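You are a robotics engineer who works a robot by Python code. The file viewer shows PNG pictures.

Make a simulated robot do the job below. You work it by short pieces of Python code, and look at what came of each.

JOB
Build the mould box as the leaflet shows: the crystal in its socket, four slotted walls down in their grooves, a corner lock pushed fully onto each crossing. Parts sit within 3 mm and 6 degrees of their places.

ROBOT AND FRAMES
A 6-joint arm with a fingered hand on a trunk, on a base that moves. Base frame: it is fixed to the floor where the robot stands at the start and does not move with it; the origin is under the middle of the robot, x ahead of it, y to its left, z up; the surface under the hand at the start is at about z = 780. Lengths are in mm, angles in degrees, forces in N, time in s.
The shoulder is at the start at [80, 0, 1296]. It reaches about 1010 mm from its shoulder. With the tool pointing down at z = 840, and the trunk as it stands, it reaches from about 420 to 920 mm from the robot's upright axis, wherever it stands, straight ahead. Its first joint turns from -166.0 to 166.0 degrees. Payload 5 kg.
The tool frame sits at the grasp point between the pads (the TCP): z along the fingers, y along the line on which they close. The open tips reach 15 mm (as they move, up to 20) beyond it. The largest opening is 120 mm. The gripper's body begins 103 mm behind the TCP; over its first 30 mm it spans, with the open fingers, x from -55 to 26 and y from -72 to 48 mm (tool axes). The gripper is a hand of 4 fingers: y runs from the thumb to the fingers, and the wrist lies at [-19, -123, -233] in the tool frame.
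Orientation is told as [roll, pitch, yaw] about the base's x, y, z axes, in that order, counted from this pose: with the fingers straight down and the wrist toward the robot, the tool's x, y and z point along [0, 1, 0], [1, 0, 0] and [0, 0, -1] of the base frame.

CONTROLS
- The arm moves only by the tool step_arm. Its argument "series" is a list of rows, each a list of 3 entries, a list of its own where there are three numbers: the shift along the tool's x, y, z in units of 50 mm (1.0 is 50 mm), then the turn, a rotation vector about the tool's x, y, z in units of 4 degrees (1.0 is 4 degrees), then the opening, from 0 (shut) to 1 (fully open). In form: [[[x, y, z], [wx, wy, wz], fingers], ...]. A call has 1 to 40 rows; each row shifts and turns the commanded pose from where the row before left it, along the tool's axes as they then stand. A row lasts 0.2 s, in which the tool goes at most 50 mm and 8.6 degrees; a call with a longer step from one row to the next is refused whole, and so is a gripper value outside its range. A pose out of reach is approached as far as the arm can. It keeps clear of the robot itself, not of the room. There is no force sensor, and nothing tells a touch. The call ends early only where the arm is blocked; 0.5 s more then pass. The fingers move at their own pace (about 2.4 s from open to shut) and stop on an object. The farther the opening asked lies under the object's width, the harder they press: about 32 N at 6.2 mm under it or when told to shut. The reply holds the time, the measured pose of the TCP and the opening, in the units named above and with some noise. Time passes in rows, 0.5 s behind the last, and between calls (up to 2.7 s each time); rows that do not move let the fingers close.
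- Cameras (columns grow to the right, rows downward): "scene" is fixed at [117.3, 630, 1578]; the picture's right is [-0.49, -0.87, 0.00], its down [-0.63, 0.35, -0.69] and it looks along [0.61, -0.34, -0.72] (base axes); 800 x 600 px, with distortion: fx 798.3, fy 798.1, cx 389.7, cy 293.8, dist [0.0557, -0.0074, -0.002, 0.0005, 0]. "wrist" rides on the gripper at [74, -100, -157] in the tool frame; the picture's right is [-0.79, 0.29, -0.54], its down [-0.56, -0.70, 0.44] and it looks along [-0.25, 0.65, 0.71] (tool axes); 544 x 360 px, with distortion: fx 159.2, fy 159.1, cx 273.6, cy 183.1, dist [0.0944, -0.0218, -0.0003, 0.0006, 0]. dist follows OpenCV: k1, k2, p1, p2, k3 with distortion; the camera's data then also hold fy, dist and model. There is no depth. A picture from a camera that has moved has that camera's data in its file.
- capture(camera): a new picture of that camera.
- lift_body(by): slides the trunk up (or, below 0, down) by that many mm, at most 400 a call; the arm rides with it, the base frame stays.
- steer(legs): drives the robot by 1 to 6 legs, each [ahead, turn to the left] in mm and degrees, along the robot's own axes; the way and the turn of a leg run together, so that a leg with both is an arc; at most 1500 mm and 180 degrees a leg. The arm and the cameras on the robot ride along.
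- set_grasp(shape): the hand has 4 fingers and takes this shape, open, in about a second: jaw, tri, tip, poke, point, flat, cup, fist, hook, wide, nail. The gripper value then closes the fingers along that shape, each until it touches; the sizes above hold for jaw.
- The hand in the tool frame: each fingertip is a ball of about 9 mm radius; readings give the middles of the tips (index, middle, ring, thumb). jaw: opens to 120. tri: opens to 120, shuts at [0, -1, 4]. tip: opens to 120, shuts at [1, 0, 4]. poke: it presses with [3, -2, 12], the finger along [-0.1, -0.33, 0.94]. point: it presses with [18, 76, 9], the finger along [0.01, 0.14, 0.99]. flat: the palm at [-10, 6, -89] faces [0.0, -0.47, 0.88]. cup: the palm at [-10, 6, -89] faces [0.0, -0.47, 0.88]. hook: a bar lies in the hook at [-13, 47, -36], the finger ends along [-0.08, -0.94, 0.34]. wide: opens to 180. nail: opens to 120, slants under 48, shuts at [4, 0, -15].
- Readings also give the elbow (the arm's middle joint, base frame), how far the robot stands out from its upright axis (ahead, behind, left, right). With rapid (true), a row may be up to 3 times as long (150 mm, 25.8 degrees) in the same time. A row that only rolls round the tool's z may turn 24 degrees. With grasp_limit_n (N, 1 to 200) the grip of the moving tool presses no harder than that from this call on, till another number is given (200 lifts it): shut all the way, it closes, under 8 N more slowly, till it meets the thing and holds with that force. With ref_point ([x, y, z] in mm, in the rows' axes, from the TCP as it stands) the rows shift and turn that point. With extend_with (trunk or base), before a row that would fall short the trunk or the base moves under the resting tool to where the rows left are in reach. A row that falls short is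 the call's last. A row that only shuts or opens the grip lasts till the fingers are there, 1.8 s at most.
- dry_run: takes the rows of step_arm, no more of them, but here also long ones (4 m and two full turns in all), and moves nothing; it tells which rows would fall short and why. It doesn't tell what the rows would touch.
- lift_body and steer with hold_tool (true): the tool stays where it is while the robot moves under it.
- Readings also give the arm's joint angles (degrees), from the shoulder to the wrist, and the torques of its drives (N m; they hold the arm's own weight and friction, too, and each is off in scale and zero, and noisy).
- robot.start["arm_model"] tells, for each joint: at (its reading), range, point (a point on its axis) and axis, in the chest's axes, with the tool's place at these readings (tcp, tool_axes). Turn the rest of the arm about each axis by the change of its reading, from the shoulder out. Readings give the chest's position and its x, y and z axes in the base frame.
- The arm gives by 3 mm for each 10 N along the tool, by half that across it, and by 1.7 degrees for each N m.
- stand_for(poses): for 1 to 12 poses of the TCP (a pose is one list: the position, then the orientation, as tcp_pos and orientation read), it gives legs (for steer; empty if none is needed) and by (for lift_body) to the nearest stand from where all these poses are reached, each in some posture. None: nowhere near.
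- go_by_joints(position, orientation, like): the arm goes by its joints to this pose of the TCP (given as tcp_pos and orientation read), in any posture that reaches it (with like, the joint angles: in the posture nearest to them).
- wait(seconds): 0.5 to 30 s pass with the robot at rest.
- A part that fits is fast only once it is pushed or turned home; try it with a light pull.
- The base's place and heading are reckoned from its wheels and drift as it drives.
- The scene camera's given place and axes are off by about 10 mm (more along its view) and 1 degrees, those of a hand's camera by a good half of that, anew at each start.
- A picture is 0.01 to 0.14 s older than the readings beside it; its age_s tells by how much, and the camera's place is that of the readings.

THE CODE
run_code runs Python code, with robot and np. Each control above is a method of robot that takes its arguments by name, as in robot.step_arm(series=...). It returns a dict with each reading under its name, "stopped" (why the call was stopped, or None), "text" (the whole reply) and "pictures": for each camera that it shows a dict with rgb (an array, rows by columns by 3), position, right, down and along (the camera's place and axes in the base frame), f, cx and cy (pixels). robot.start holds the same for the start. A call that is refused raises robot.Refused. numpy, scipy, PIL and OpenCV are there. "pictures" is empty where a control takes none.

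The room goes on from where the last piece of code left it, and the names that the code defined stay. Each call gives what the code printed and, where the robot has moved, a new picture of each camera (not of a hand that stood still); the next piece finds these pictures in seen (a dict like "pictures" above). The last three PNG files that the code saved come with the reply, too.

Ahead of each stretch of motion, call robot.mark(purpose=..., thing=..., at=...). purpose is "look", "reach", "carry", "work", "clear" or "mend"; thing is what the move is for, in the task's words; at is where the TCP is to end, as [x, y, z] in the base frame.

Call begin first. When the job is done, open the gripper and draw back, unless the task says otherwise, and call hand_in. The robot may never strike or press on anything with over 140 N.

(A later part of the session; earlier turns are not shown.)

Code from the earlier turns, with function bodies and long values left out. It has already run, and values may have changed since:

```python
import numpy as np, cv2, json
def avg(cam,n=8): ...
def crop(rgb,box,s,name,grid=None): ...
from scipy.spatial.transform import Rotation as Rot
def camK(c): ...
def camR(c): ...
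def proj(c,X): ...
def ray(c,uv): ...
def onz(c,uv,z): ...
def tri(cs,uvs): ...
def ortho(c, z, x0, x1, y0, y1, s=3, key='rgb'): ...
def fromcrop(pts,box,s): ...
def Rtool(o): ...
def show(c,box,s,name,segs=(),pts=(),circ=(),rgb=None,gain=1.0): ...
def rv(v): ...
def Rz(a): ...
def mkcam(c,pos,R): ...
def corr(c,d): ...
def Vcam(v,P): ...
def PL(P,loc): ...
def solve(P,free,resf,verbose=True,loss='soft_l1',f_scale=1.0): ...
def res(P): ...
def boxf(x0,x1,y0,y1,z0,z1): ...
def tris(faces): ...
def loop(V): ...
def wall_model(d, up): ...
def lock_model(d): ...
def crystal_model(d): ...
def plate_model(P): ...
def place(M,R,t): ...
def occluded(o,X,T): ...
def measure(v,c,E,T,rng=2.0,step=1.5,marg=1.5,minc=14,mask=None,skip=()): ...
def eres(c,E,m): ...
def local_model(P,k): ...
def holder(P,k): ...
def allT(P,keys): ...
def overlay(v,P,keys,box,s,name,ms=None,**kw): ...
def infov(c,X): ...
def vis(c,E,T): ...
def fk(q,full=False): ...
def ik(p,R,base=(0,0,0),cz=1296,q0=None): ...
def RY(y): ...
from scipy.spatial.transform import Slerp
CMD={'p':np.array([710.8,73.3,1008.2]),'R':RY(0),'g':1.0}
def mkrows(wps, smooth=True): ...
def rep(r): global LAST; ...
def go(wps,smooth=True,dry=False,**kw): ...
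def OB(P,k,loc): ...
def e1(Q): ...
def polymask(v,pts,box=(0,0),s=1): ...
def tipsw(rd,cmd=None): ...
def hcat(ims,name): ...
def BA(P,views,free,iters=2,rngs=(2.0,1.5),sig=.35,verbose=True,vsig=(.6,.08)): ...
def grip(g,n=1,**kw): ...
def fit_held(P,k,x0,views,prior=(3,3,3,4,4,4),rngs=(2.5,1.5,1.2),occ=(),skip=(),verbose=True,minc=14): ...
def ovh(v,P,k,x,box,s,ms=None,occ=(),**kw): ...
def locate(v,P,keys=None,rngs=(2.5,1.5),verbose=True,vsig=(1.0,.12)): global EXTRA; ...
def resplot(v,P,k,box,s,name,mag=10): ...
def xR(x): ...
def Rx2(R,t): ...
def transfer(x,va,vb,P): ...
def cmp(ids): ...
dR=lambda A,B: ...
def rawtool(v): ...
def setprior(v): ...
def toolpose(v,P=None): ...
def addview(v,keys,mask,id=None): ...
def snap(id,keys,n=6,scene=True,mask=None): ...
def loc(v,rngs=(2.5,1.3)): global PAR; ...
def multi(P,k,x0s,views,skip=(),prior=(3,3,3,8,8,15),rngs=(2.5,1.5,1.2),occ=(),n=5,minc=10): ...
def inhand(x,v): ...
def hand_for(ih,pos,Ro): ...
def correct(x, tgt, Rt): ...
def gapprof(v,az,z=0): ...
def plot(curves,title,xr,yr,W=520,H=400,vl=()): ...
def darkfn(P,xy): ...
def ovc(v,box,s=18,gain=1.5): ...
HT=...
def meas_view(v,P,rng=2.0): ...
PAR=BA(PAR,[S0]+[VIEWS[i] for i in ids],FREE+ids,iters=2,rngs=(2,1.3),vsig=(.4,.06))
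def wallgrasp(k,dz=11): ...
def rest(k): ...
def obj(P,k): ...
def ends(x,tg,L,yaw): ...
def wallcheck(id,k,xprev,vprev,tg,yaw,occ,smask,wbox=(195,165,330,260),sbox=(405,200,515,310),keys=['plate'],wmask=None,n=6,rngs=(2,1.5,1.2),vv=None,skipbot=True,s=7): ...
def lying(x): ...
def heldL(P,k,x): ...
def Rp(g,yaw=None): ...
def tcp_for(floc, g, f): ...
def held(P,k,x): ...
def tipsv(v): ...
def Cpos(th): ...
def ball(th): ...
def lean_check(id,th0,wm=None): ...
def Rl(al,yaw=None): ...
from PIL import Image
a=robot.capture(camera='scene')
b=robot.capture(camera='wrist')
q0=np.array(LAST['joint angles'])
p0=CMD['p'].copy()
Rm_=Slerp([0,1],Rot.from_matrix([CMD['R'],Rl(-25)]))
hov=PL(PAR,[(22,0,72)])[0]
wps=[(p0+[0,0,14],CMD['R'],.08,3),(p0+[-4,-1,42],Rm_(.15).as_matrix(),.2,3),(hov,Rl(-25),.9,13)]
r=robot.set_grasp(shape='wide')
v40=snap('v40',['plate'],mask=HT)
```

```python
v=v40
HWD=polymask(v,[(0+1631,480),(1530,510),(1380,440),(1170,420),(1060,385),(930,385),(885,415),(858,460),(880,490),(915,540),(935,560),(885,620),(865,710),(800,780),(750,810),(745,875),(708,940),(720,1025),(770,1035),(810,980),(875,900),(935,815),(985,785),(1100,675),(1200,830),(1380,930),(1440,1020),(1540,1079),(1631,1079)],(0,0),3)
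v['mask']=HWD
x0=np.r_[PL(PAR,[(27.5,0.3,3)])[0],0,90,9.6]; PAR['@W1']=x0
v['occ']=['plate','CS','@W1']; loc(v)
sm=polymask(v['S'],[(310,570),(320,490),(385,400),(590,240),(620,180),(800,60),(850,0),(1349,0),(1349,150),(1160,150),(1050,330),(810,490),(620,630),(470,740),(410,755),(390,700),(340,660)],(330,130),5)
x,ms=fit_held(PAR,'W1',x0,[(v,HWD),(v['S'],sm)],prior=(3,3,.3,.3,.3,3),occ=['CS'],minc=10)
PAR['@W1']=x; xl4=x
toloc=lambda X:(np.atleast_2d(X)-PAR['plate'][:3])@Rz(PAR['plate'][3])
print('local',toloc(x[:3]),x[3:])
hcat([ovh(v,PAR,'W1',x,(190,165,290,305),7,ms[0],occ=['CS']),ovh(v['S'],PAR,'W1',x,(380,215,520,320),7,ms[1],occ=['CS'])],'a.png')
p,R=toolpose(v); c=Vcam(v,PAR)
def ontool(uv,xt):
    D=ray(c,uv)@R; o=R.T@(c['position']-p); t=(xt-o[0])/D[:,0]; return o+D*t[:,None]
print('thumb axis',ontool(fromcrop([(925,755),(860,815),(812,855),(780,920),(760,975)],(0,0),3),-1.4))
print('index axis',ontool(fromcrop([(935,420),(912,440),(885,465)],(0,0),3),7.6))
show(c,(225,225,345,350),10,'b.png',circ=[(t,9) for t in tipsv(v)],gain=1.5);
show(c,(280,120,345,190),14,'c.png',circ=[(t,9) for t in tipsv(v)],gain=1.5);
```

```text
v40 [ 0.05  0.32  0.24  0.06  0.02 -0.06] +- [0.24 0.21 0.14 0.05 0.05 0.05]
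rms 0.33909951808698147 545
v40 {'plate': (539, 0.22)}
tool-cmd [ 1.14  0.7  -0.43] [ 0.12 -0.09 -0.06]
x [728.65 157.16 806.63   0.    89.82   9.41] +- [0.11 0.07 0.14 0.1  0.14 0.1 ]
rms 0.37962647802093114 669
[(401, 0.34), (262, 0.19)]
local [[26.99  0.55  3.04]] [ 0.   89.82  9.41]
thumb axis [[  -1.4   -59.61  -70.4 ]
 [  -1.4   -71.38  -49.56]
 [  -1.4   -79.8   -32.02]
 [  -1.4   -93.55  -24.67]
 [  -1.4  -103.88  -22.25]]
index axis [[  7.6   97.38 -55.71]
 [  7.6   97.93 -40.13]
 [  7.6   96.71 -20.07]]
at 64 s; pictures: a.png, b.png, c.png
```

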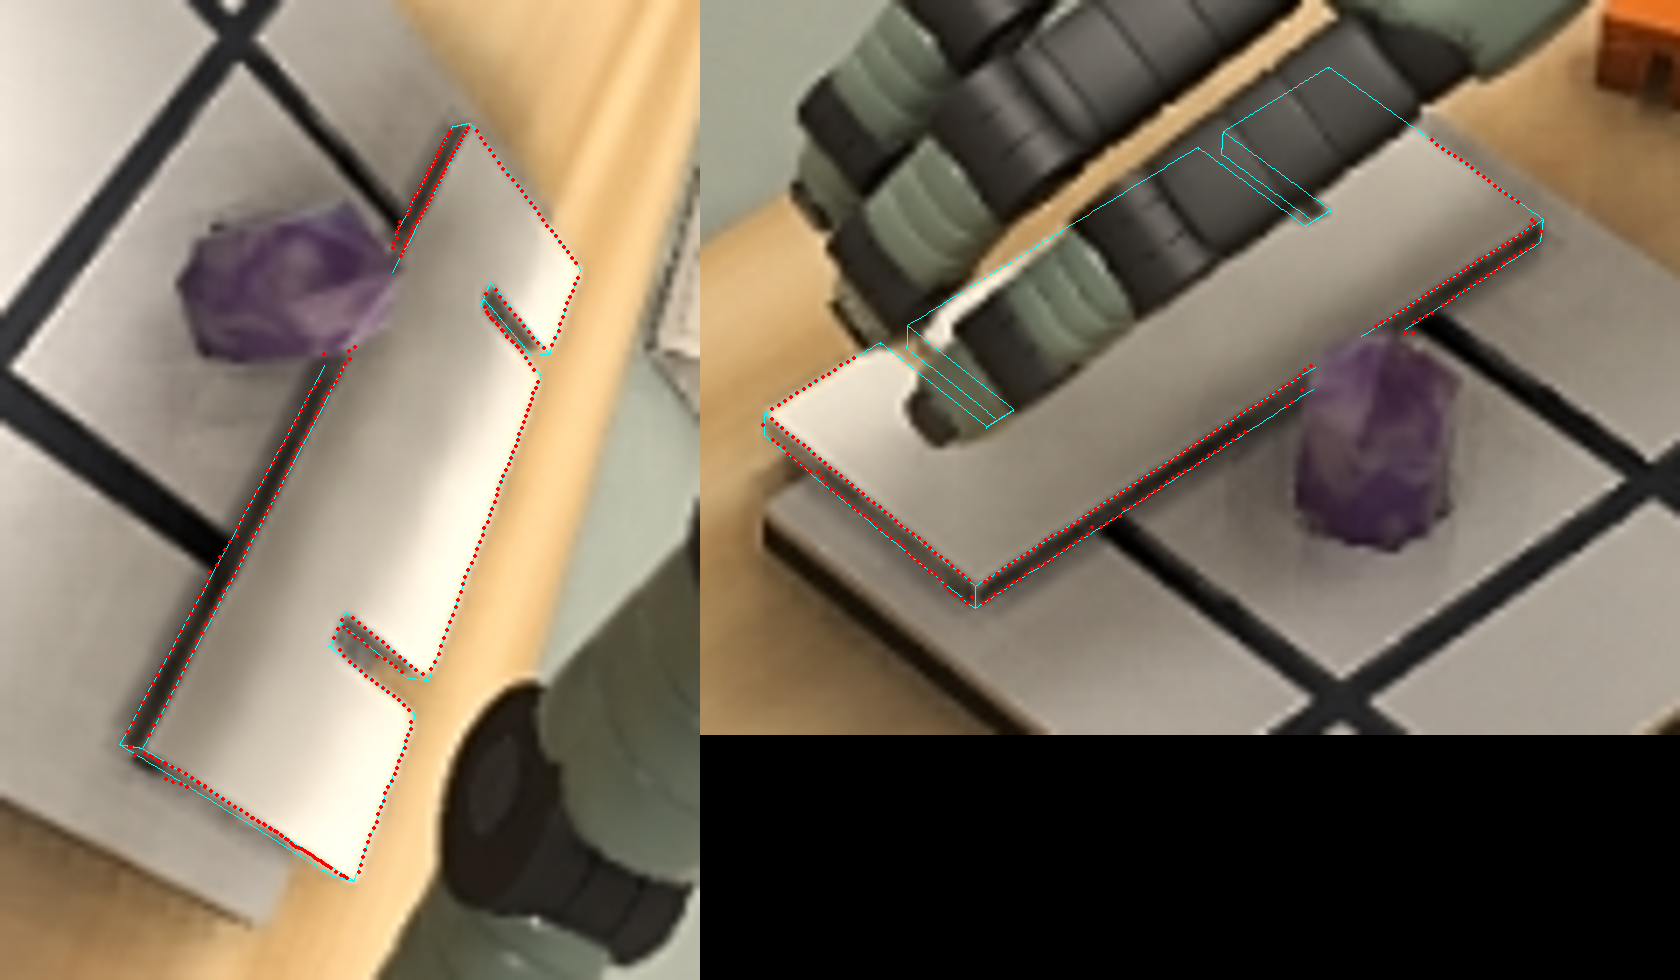

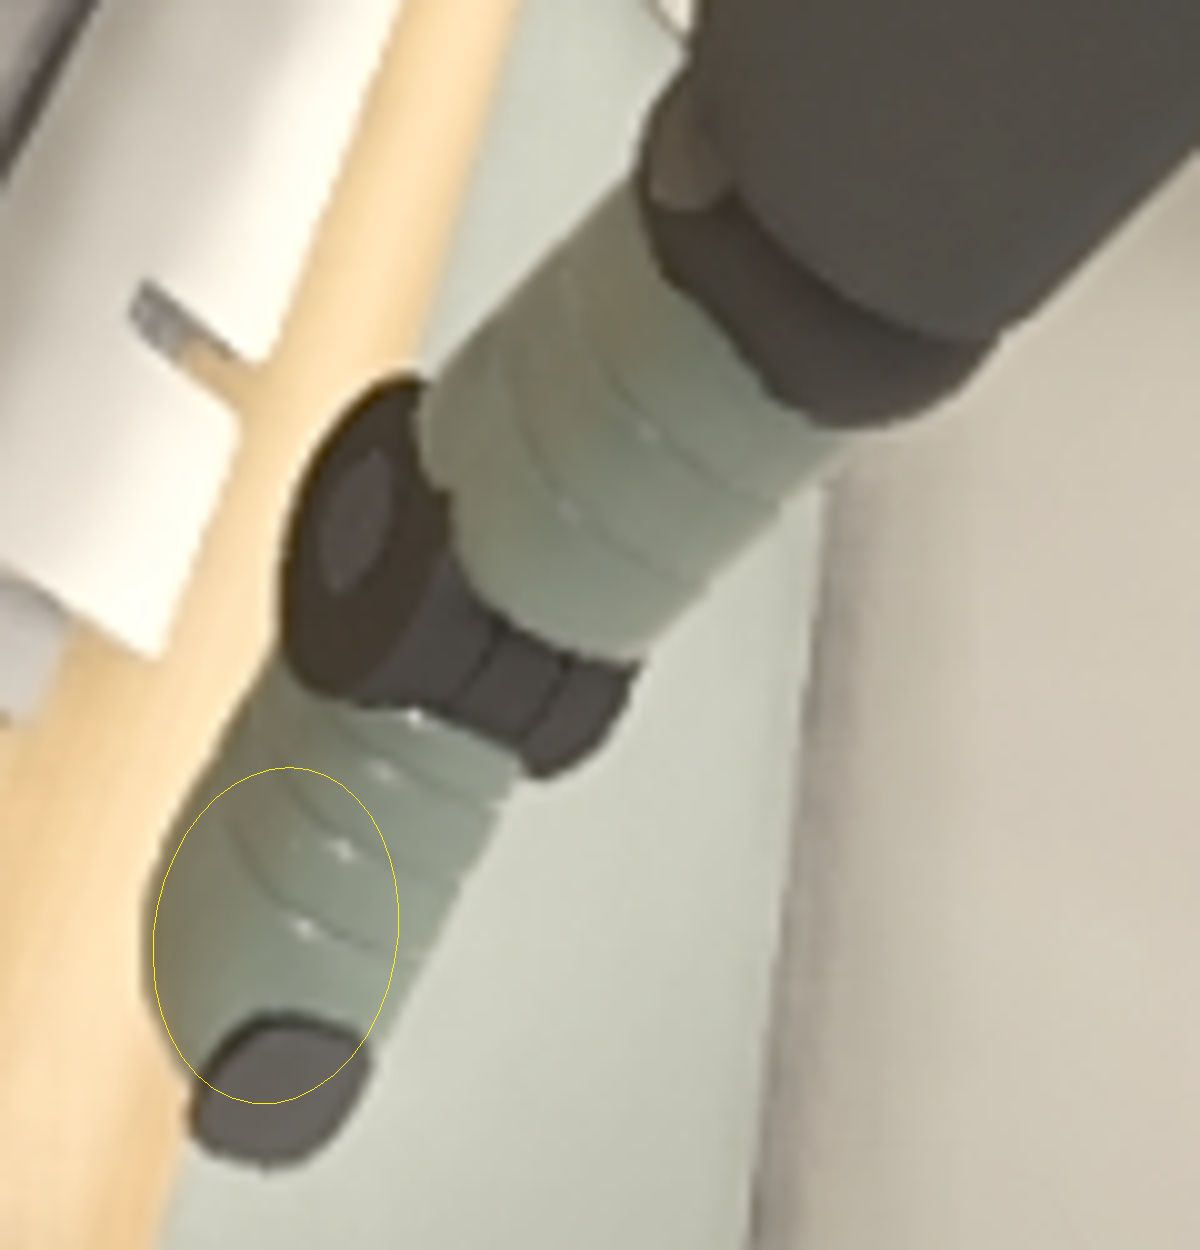

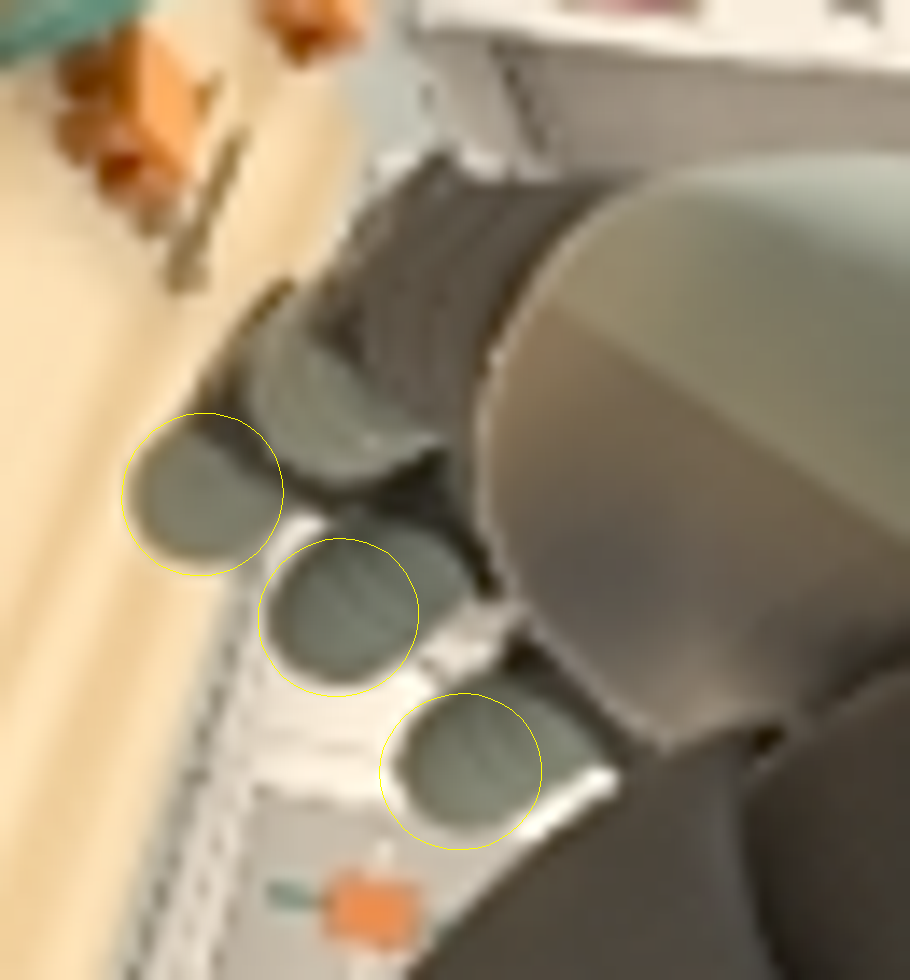

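```python
t1=PL(PAR,[(21,0,40)])[0]
robot.mark(purpose='mend',thing='fallen white slotted wall',at=[round(float(a),1) for a in t1])
go([(t1,Rl(-25),.835,4)],grasp_limit_n=8)
v41=snap('v41',['plate'],mask=HWD); v=v41
v['occ']=['plate','CS','@W1']; c=Vcam(v,PAR); p,R=toolpose(v)
show(c,(190,190,350,350),8,'b.png',circ=[(t,9) for t in tipsv(v)],gain=1.5);
show(v['S'],(350,170,560,350),6,'s.png',circ=[(t,9) for t in []]);
print(toloc(tipsv(v)))
```

```text
t 65.2 stopped None tcp [722.2, 156.9, 842.3] [-25.0, 0.0, 100.4] err [-0.66  1.36 -1.29] [-0.  0. -0.] width 152.5
   tips [[8.6, 84.1, -6.7], [-13.8, 83.8, -5.3], [-35.2, 84.5, -10.6], [-0.2, -87.3, -8.1]] q [-2.0, 33.1, 0.0, 78.0, 40.1, -91.8, -98.4] tau [0.15, 24.62, 1.59, 6.67, 1.17, 0.52, 0.13] chest [-0.1, 0.1, 1295.2]
[[  9.79  84.64  41.5 ]
 [ 30.69  84.36  49.67]
 [ 47.86  85.07  63.51]
 [ 17.28 -86.75  46.54]]
at 65 s; pictures: scene, wrist, b.png, s.png
```

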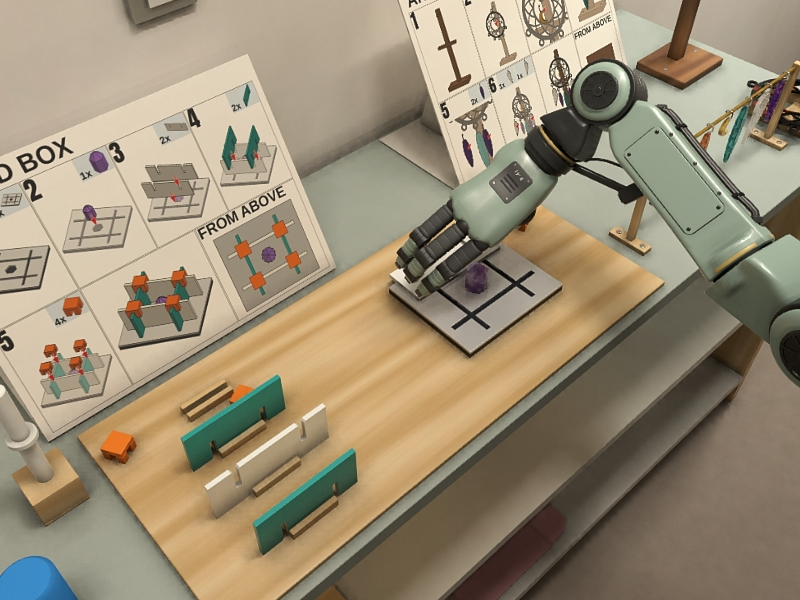

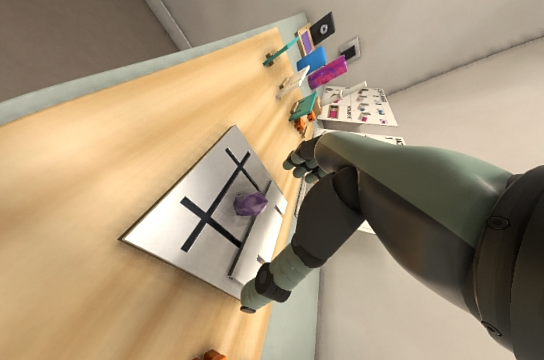

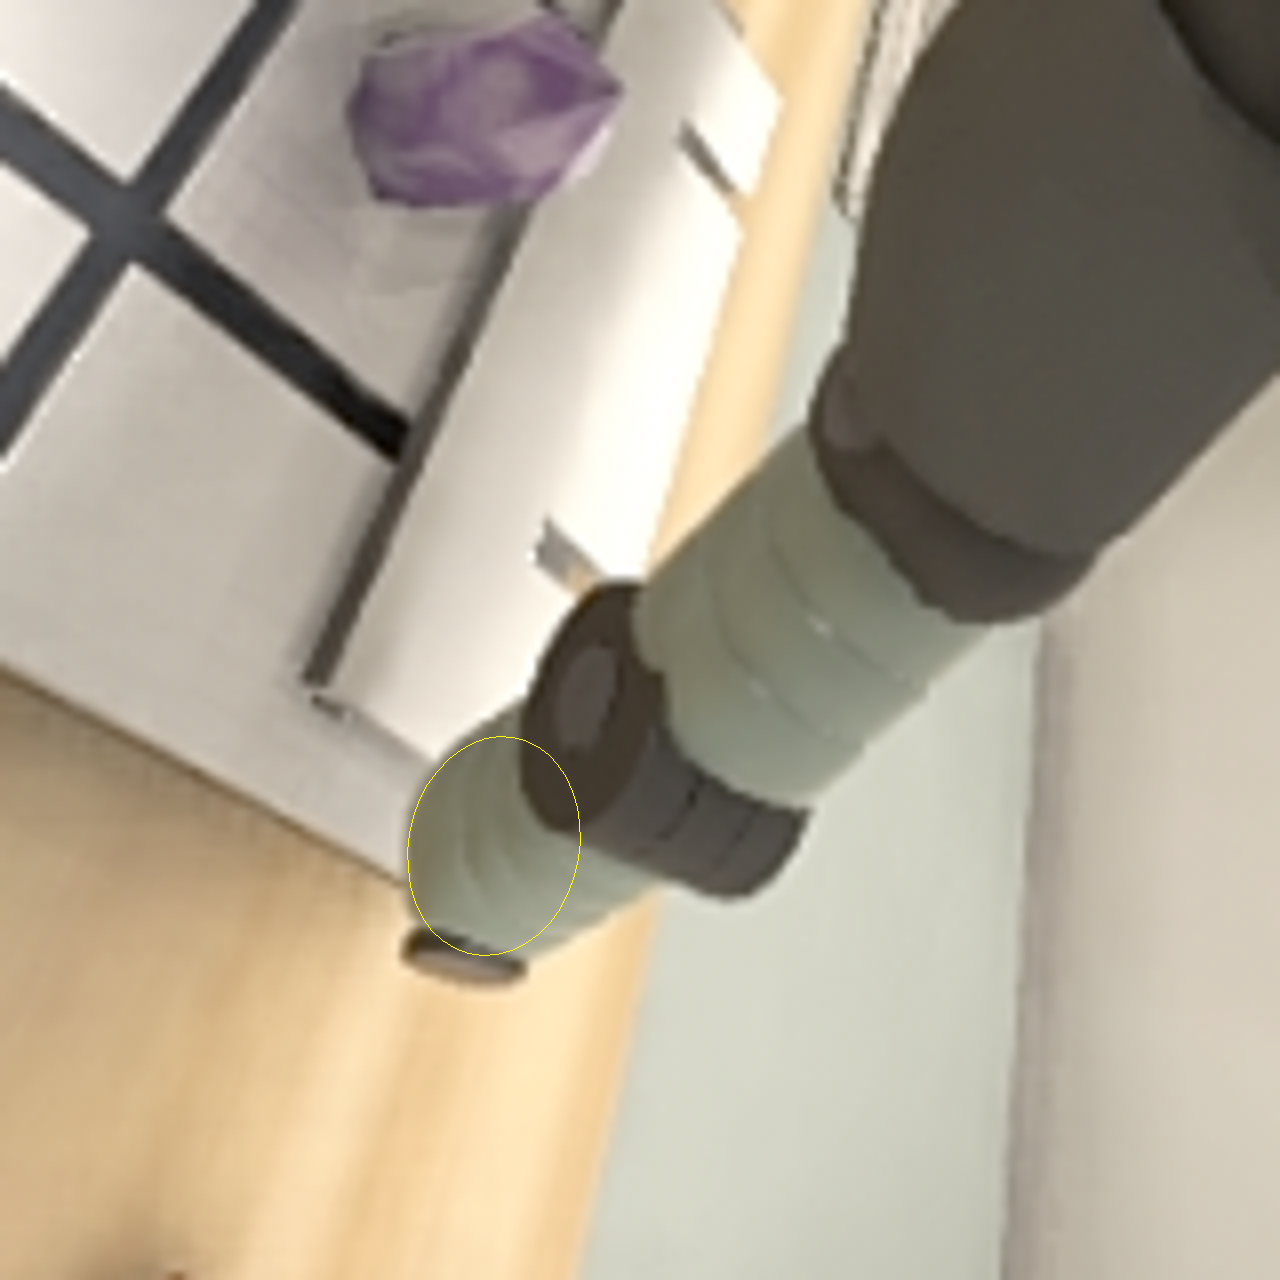

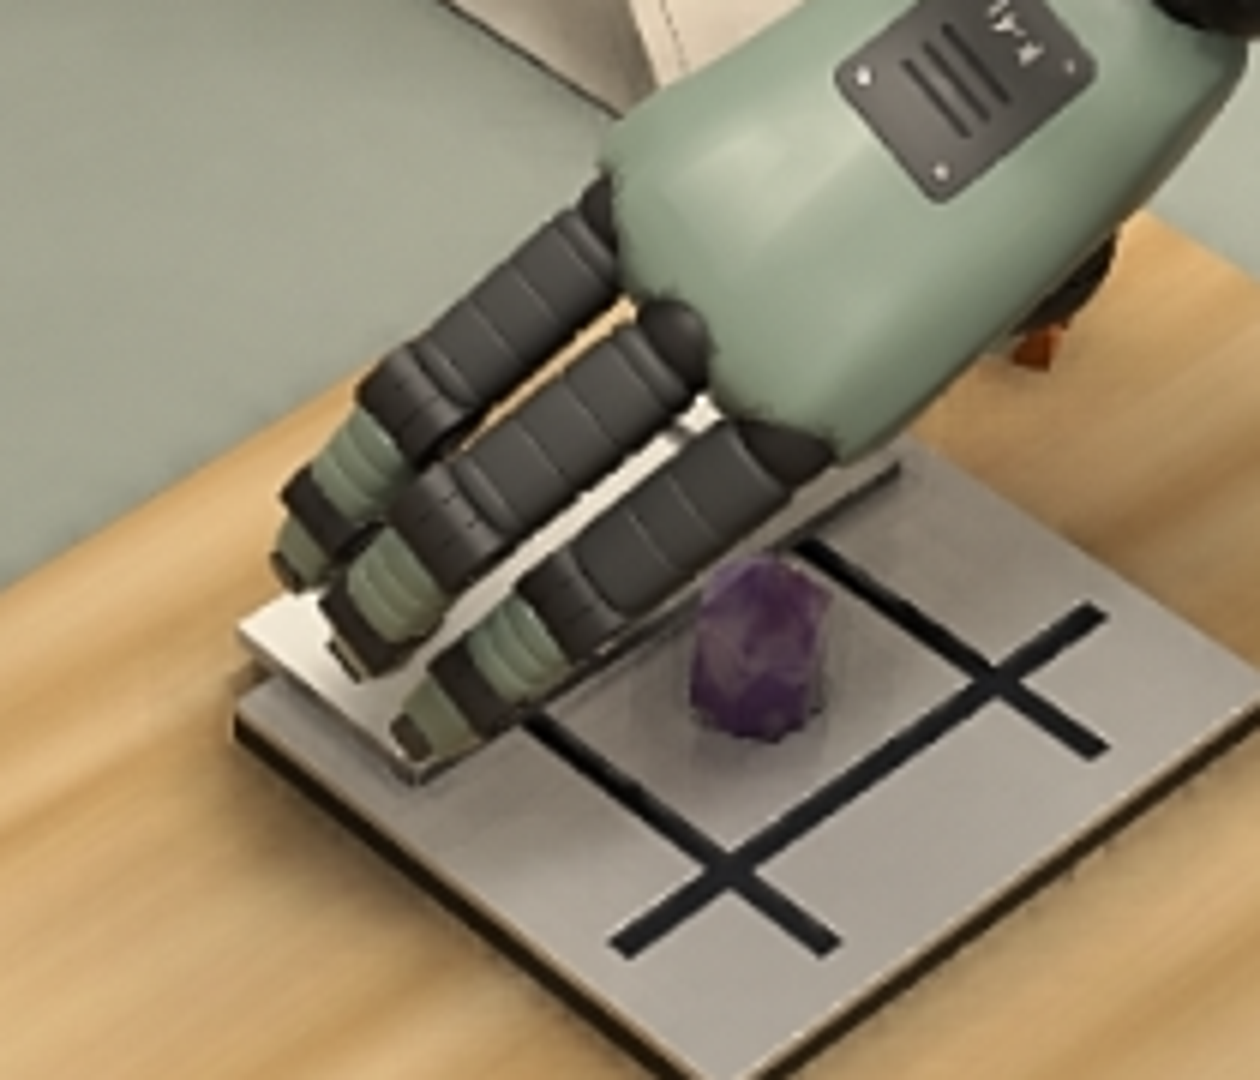

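```python
def wide_pose(mid,al,ti,tt,dyaw=0):
    ti=np.array(ti,float);tt=np.array(tt,float); d=ti-tt; d/=np.linalg.norm(d)
    ax=np.cross(d,[0,1,0]); Rf=Rot.from_rotvec(ax/np.linalg.norm(ax)*np.arcsin(np.linalg.norm(ax))).as_matrix()
    R=Rz(dyaw)@Rl(al)@Rf
    return PL(PAR,[mid])[0]-R@((ti+tt)/2),R
p_,R_=wide_pose((14,0,19),-25,(8.5,65.5,4.3),(0,-67,3.2))
robot.mark(purpose='mend',thing='fallen white slotted wall',at=[round(float(a),1) for a in p_])
go([(p_,R_,.63,6)])
v42=snap('v42',['plate'],mask=HWD); v=v42
c=Vcam(v,PAR)
show(c,(100,100,350,350),5,'b.png',circ=[(t,9) for t in tipsv(v)],gain=1.2);
show(v['S'],(350,170,560,350),6,'s.png');
print(toloc(tipsv(v)))
```

```text
t 67.0 stopped None tcp [719.8, 155.6, 828.5] [-25.1, -1.8, 97.6] err [1.64 0.47 0.69] [-0.16 -0.18  0.32] width 111.3
   tips [[8.0, 66.0, 4.9], [-14.0, 67.4, 4.5], [-33.9, 67.1, -0.1], [0.2, -65.0, 2.9]] q [-1.6, 30.9, 0.0, 78.5, 41.0, -88.7, -97.3] tau [0.11, 23.84, 1.8, 7.08, 1.17, 0.66, 0.06] chest [-0.0, 0.1, 1295.2]
[[ 15.32  67.15  18.41]
 [ 35.09  67.24  28.16]
 [ 51.1   65.74  40.76]
 [ 14.98 -64.1   19.29]]
at 67 s; pictures: scene, wrist, b.png, s.png
```

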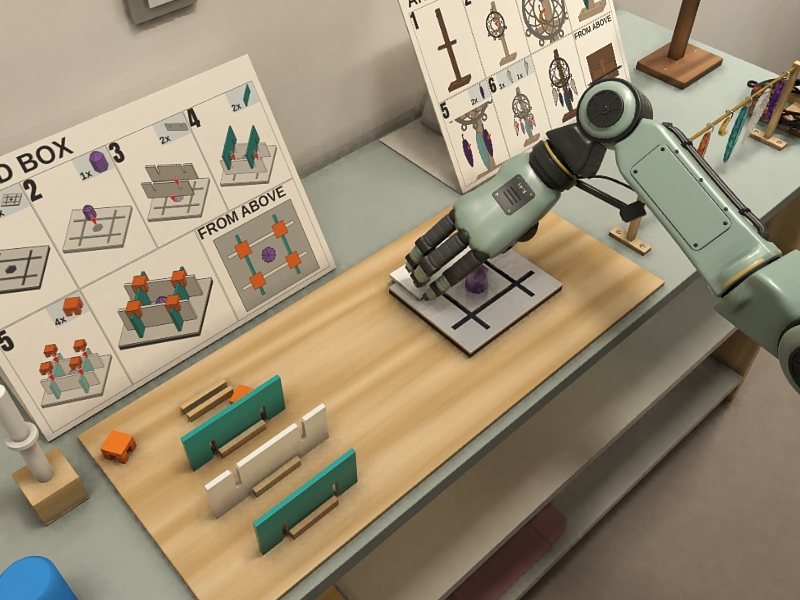

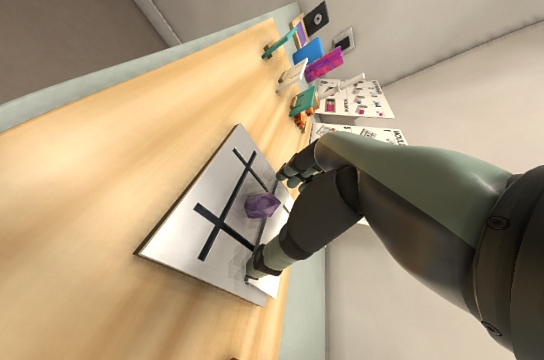

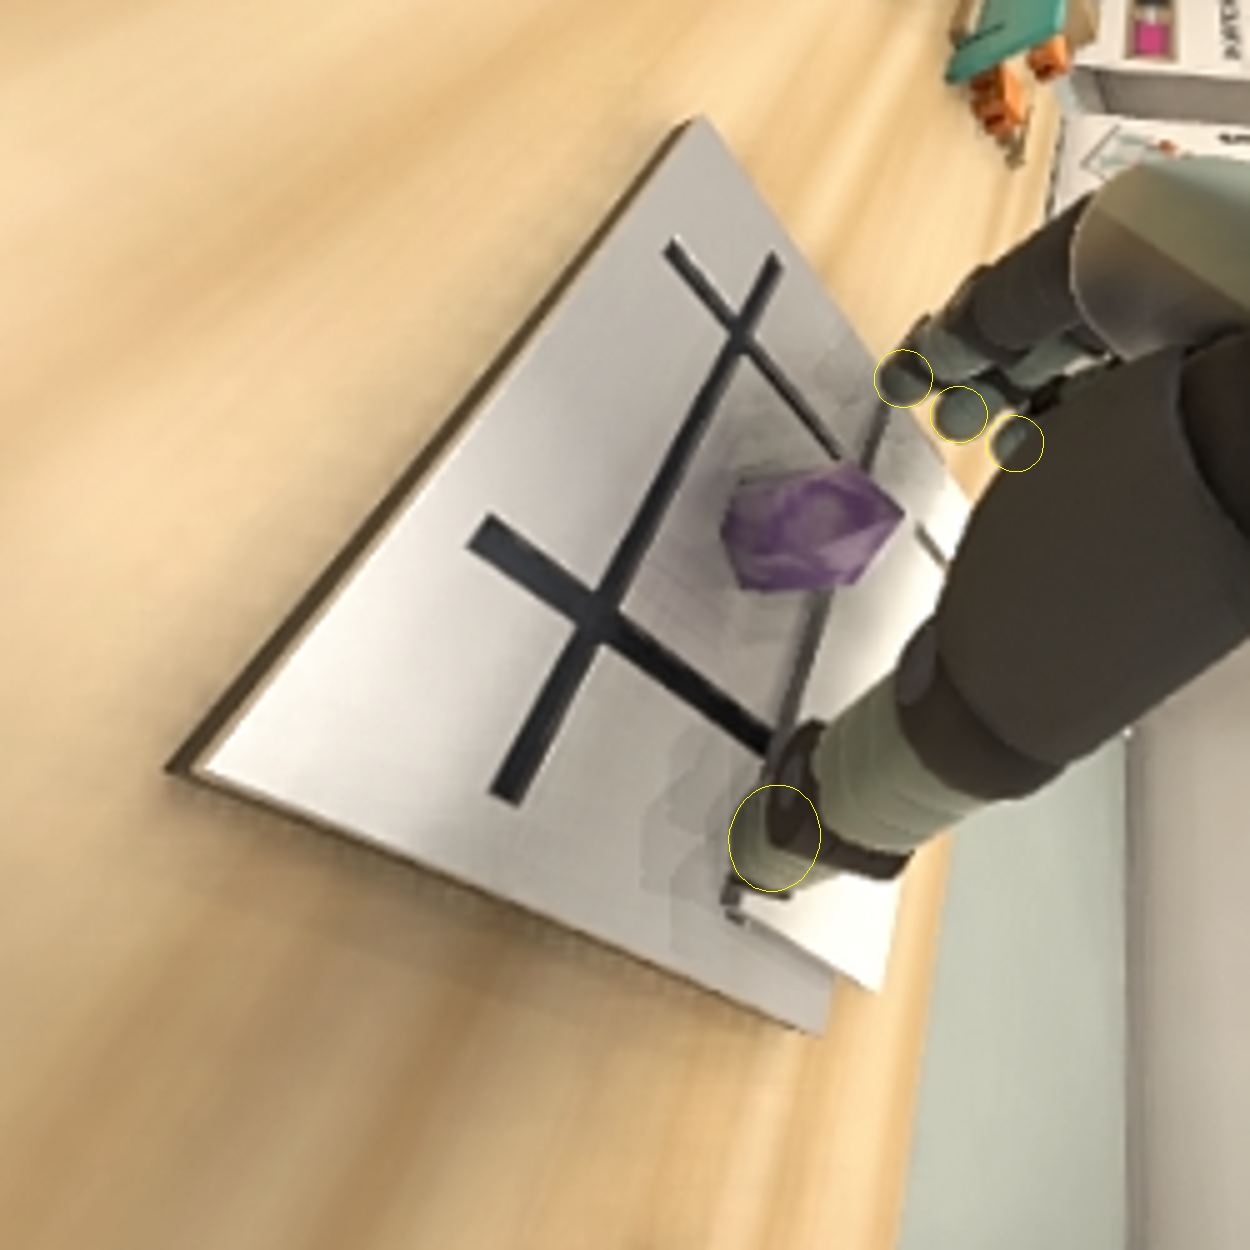

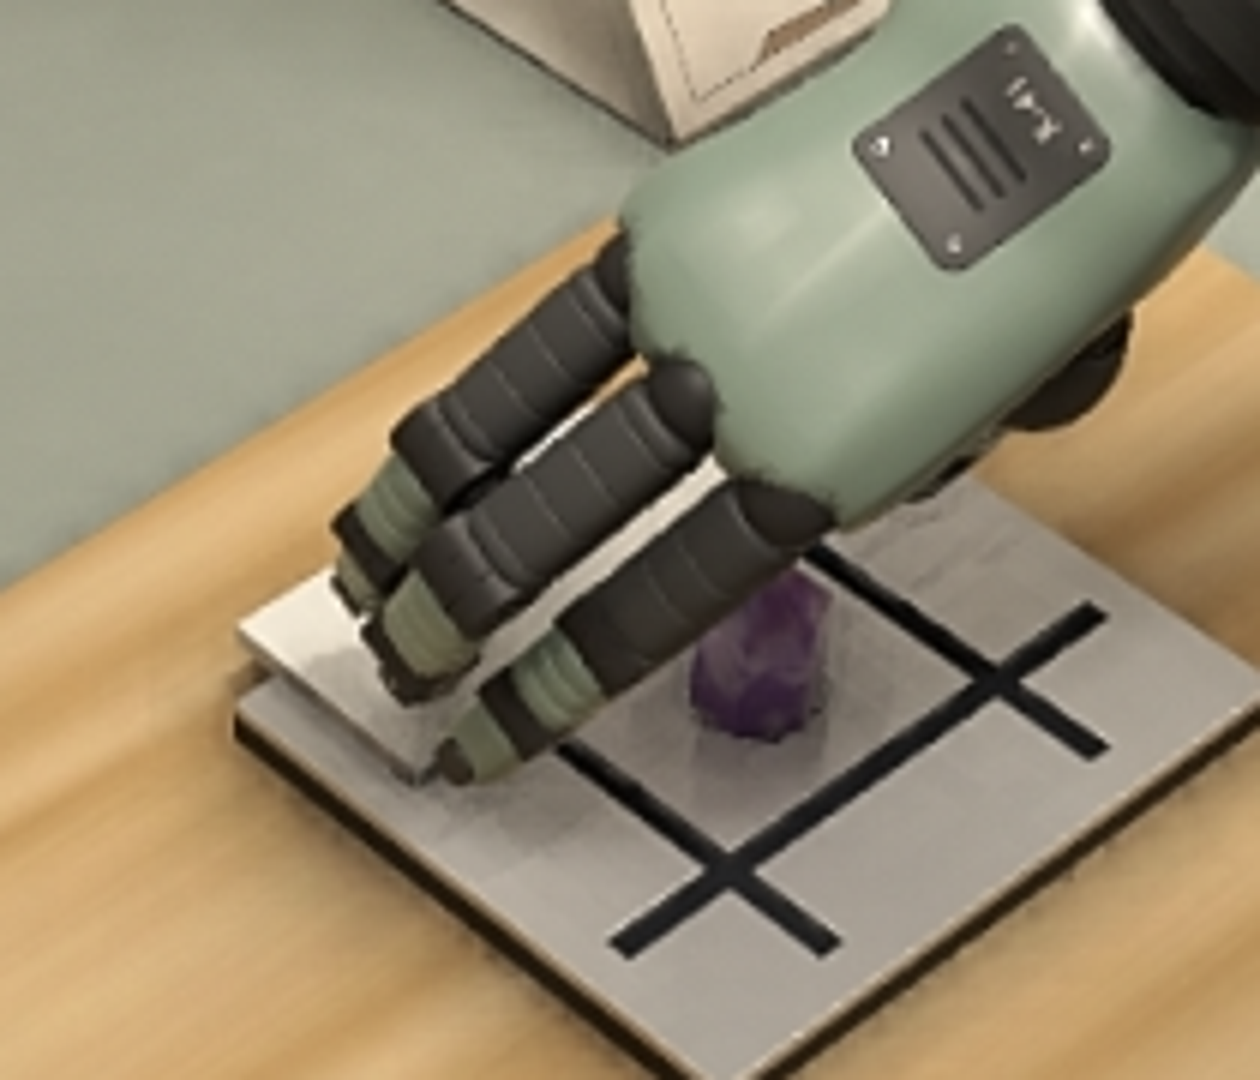

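```python
ti,tt=(8,66,4.9),(0.2,-65,2.9)
pa,Ra=wide_pose((14.5,0,11.3),-25,ti,tt); pb,_=wide_pose((29.3,0,11.3),-25,ti,tt)
robot.mark(purpose='mend',thing='fallen white slotted wall',at=[round(float(a),1) for a in pb])
go([(pa,Ra,.63,2),(pb,Ra,.63,5)])
v43=snap('v43',['plate'],mask=HWD); v=v43
c=Vcam(v,PAR)
show(c,(100,100,350,350),5,'b.png',circ=[(t,9) for t in tipsv(v)],gain=1.2);
show(v['S'],(350,170,560,350),6,'s.png');
print(toloc(tipsv(v)))
```

```text
t 69.1 stopped None tcp [732.9, 156.4, 820.2] [-25.1, -1.8, 97.6] err [-0.27 -0.21  0.07] [-0.41 -0.21 -0.09] width 112.3
   tips [[8.1, 65.0, 4.6], [-13.7, 66.0, 4.8], [-33.9, 67.1, -0.1], [0.1, -66.9, 3.2]] q [-1.7, 33.0, 0.0, 73.6, 41.1, -86.5, -99.1] tau [0.24, 24.4, 1.86, 7.75, 1.37, 0.7, 0.0] chest [-0.1, 0.1, 1295.2]
[[ 29.45  64.72  11.07]
 [ 49.29  64.46  20.16]
 [ 65.51  64.35  33.2 ]
 [ 29.64 -67.43  11.51]]
at 69 s; pictures: scene, wrist, b.png, s.png
```

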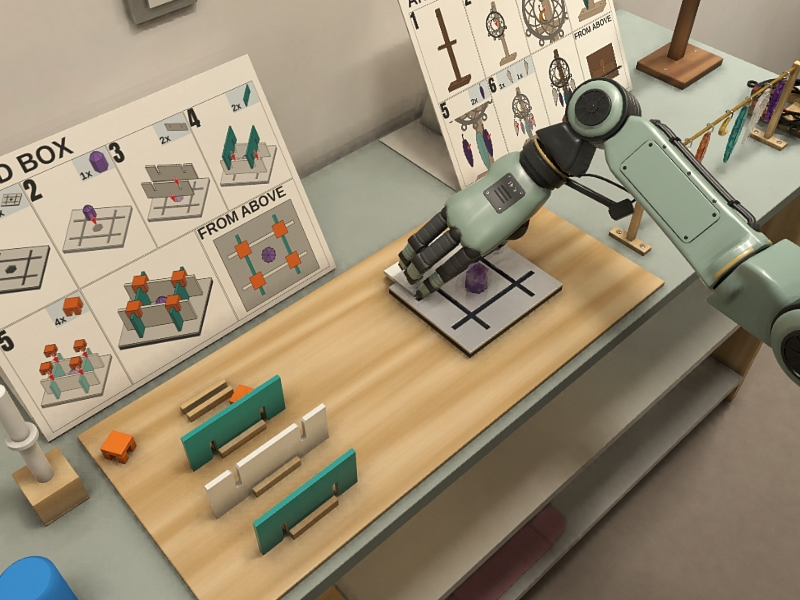

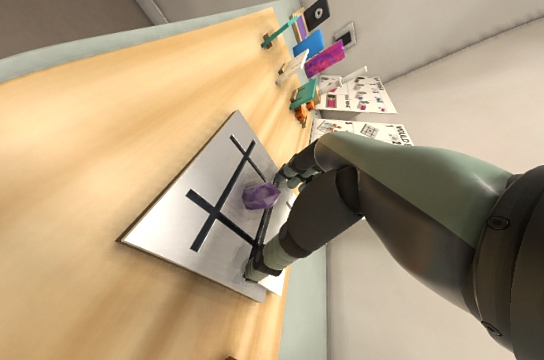

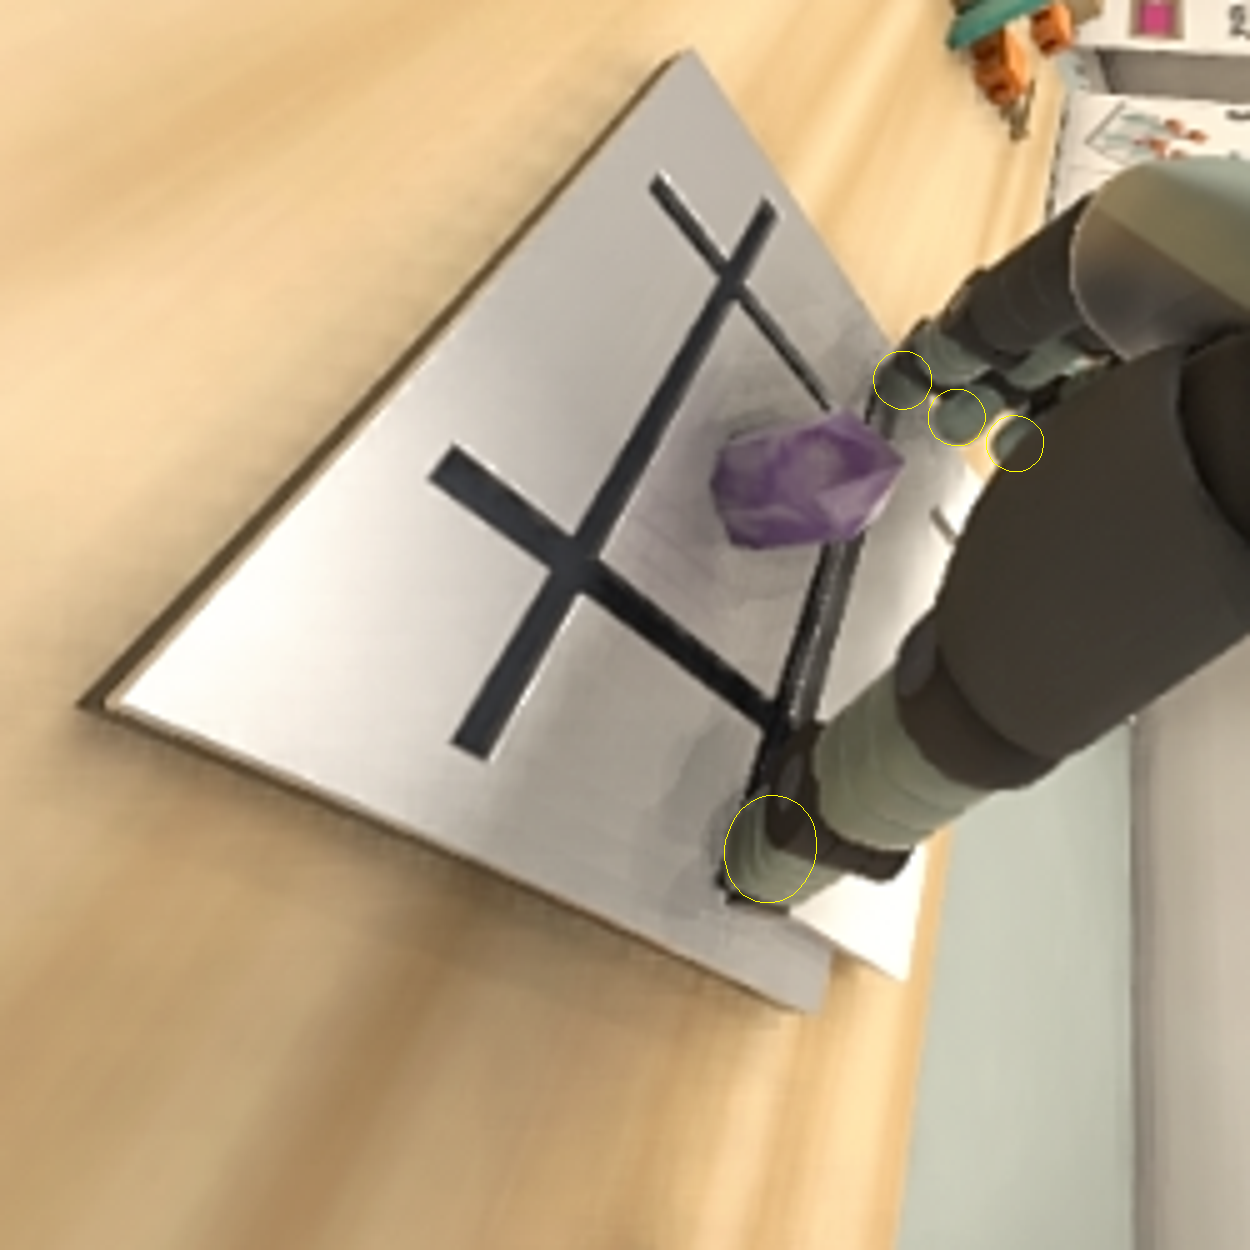

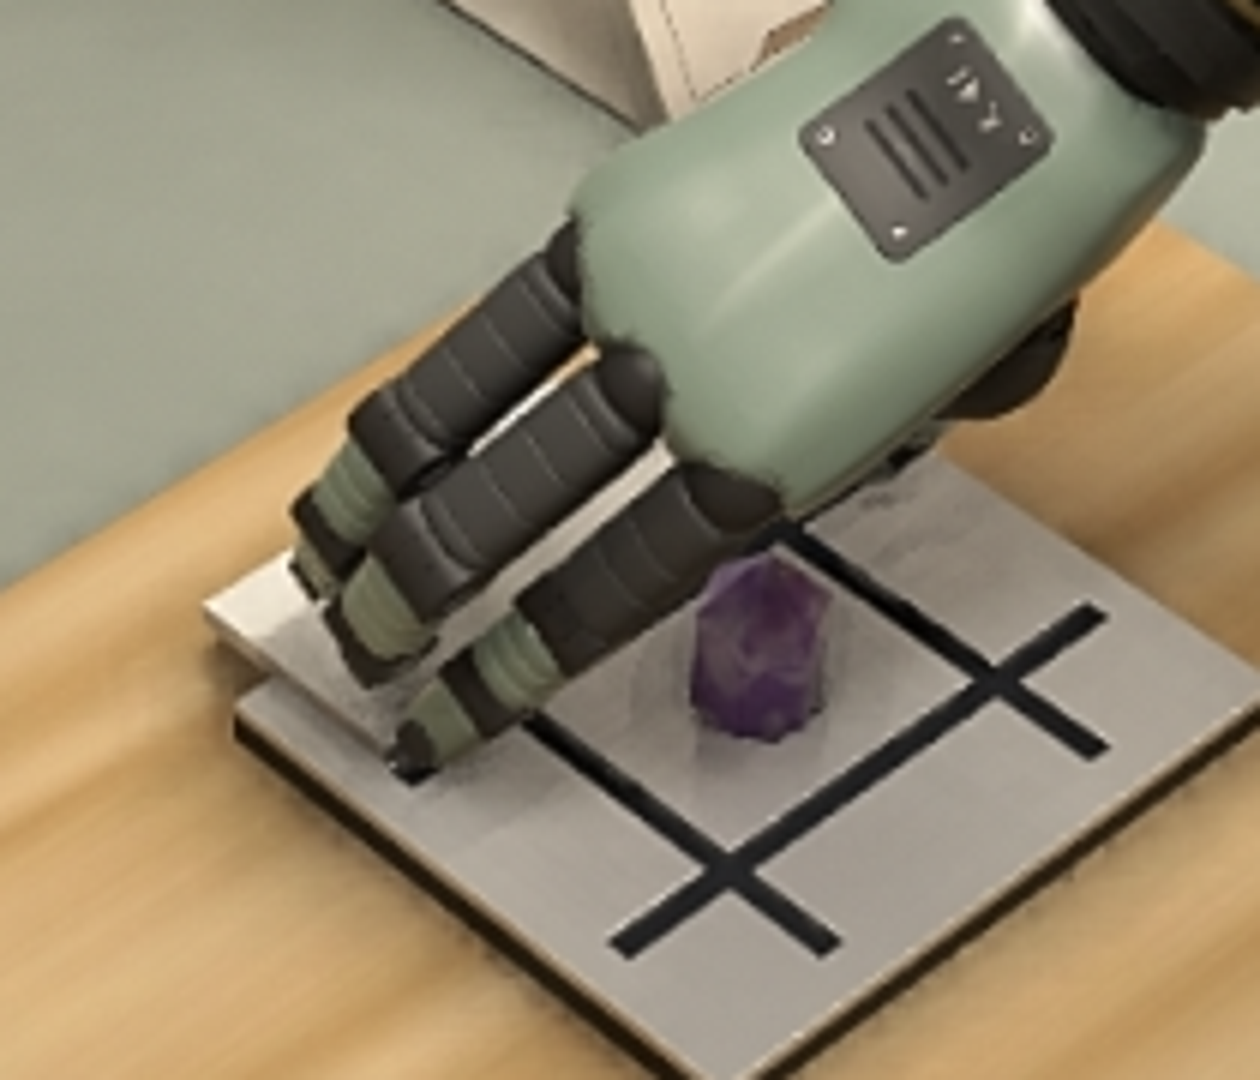

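```python
TI,TT=(8.6,82.7,-5.7),(-0.1,-85,-6.5)
pc=CMD['p']+PL(PAR,[(-2,0,14)])[0]-PAR['plate'][:3]
ph,Rh=wide_pose((86.5,0.5,16),-22,TI,TT)
pm=(pc+ph)/2+[0,0,8]
robot.mark(purpose='mend',thing='fallen white slotted wall',at=[round(float(a),1) for a in ph])
go([(pc,CMD['R'],.63,2),(pm,Rh,.85,4),(ph,Rh,.91,3)])
v44=snap('v44',['plate'],mask=HWD); v=v44
c=Vcam(v,PAR)
show(c,(50,80,350,350),5,'b.png',circ=[(t,9) for t in tipsv(v)],gain=1.2);
show(v['S'],(340,150,560,350),6,'s.png');
print(toloc(tipsv(v)))
```

```text
t 71.5 stopped None tcp [792.6, 169.3, 815.0] [-21.9, -1.4, 97.9] err [-0.59 -0.63 -0.55] [0.03 0.07 0.15] width 162.6
   tips [[8.5, 89.7, -11.3], [-14.6, 90.6, -9.9], [-36.7, 90.5, -15.0], [-0.9, -92.2, -10.1]] q [-2.8, 46.2, 0.0, 49.1, 40.8, -80.0, -104.0] tau [0.6, 29.23, 2.06, 6.89, 1.32, 0.48, 0.02] chest [-0.3, 0.1, 1295.2]
[[ 83.46  90.74  21.08]
 [105.42  90.51  28.44]
 [123.97  89.27  41.43]
 [ 84.87 -91.38  18.57]]
at 71 s; pictures: scene, wrist, b.png, s.png
```

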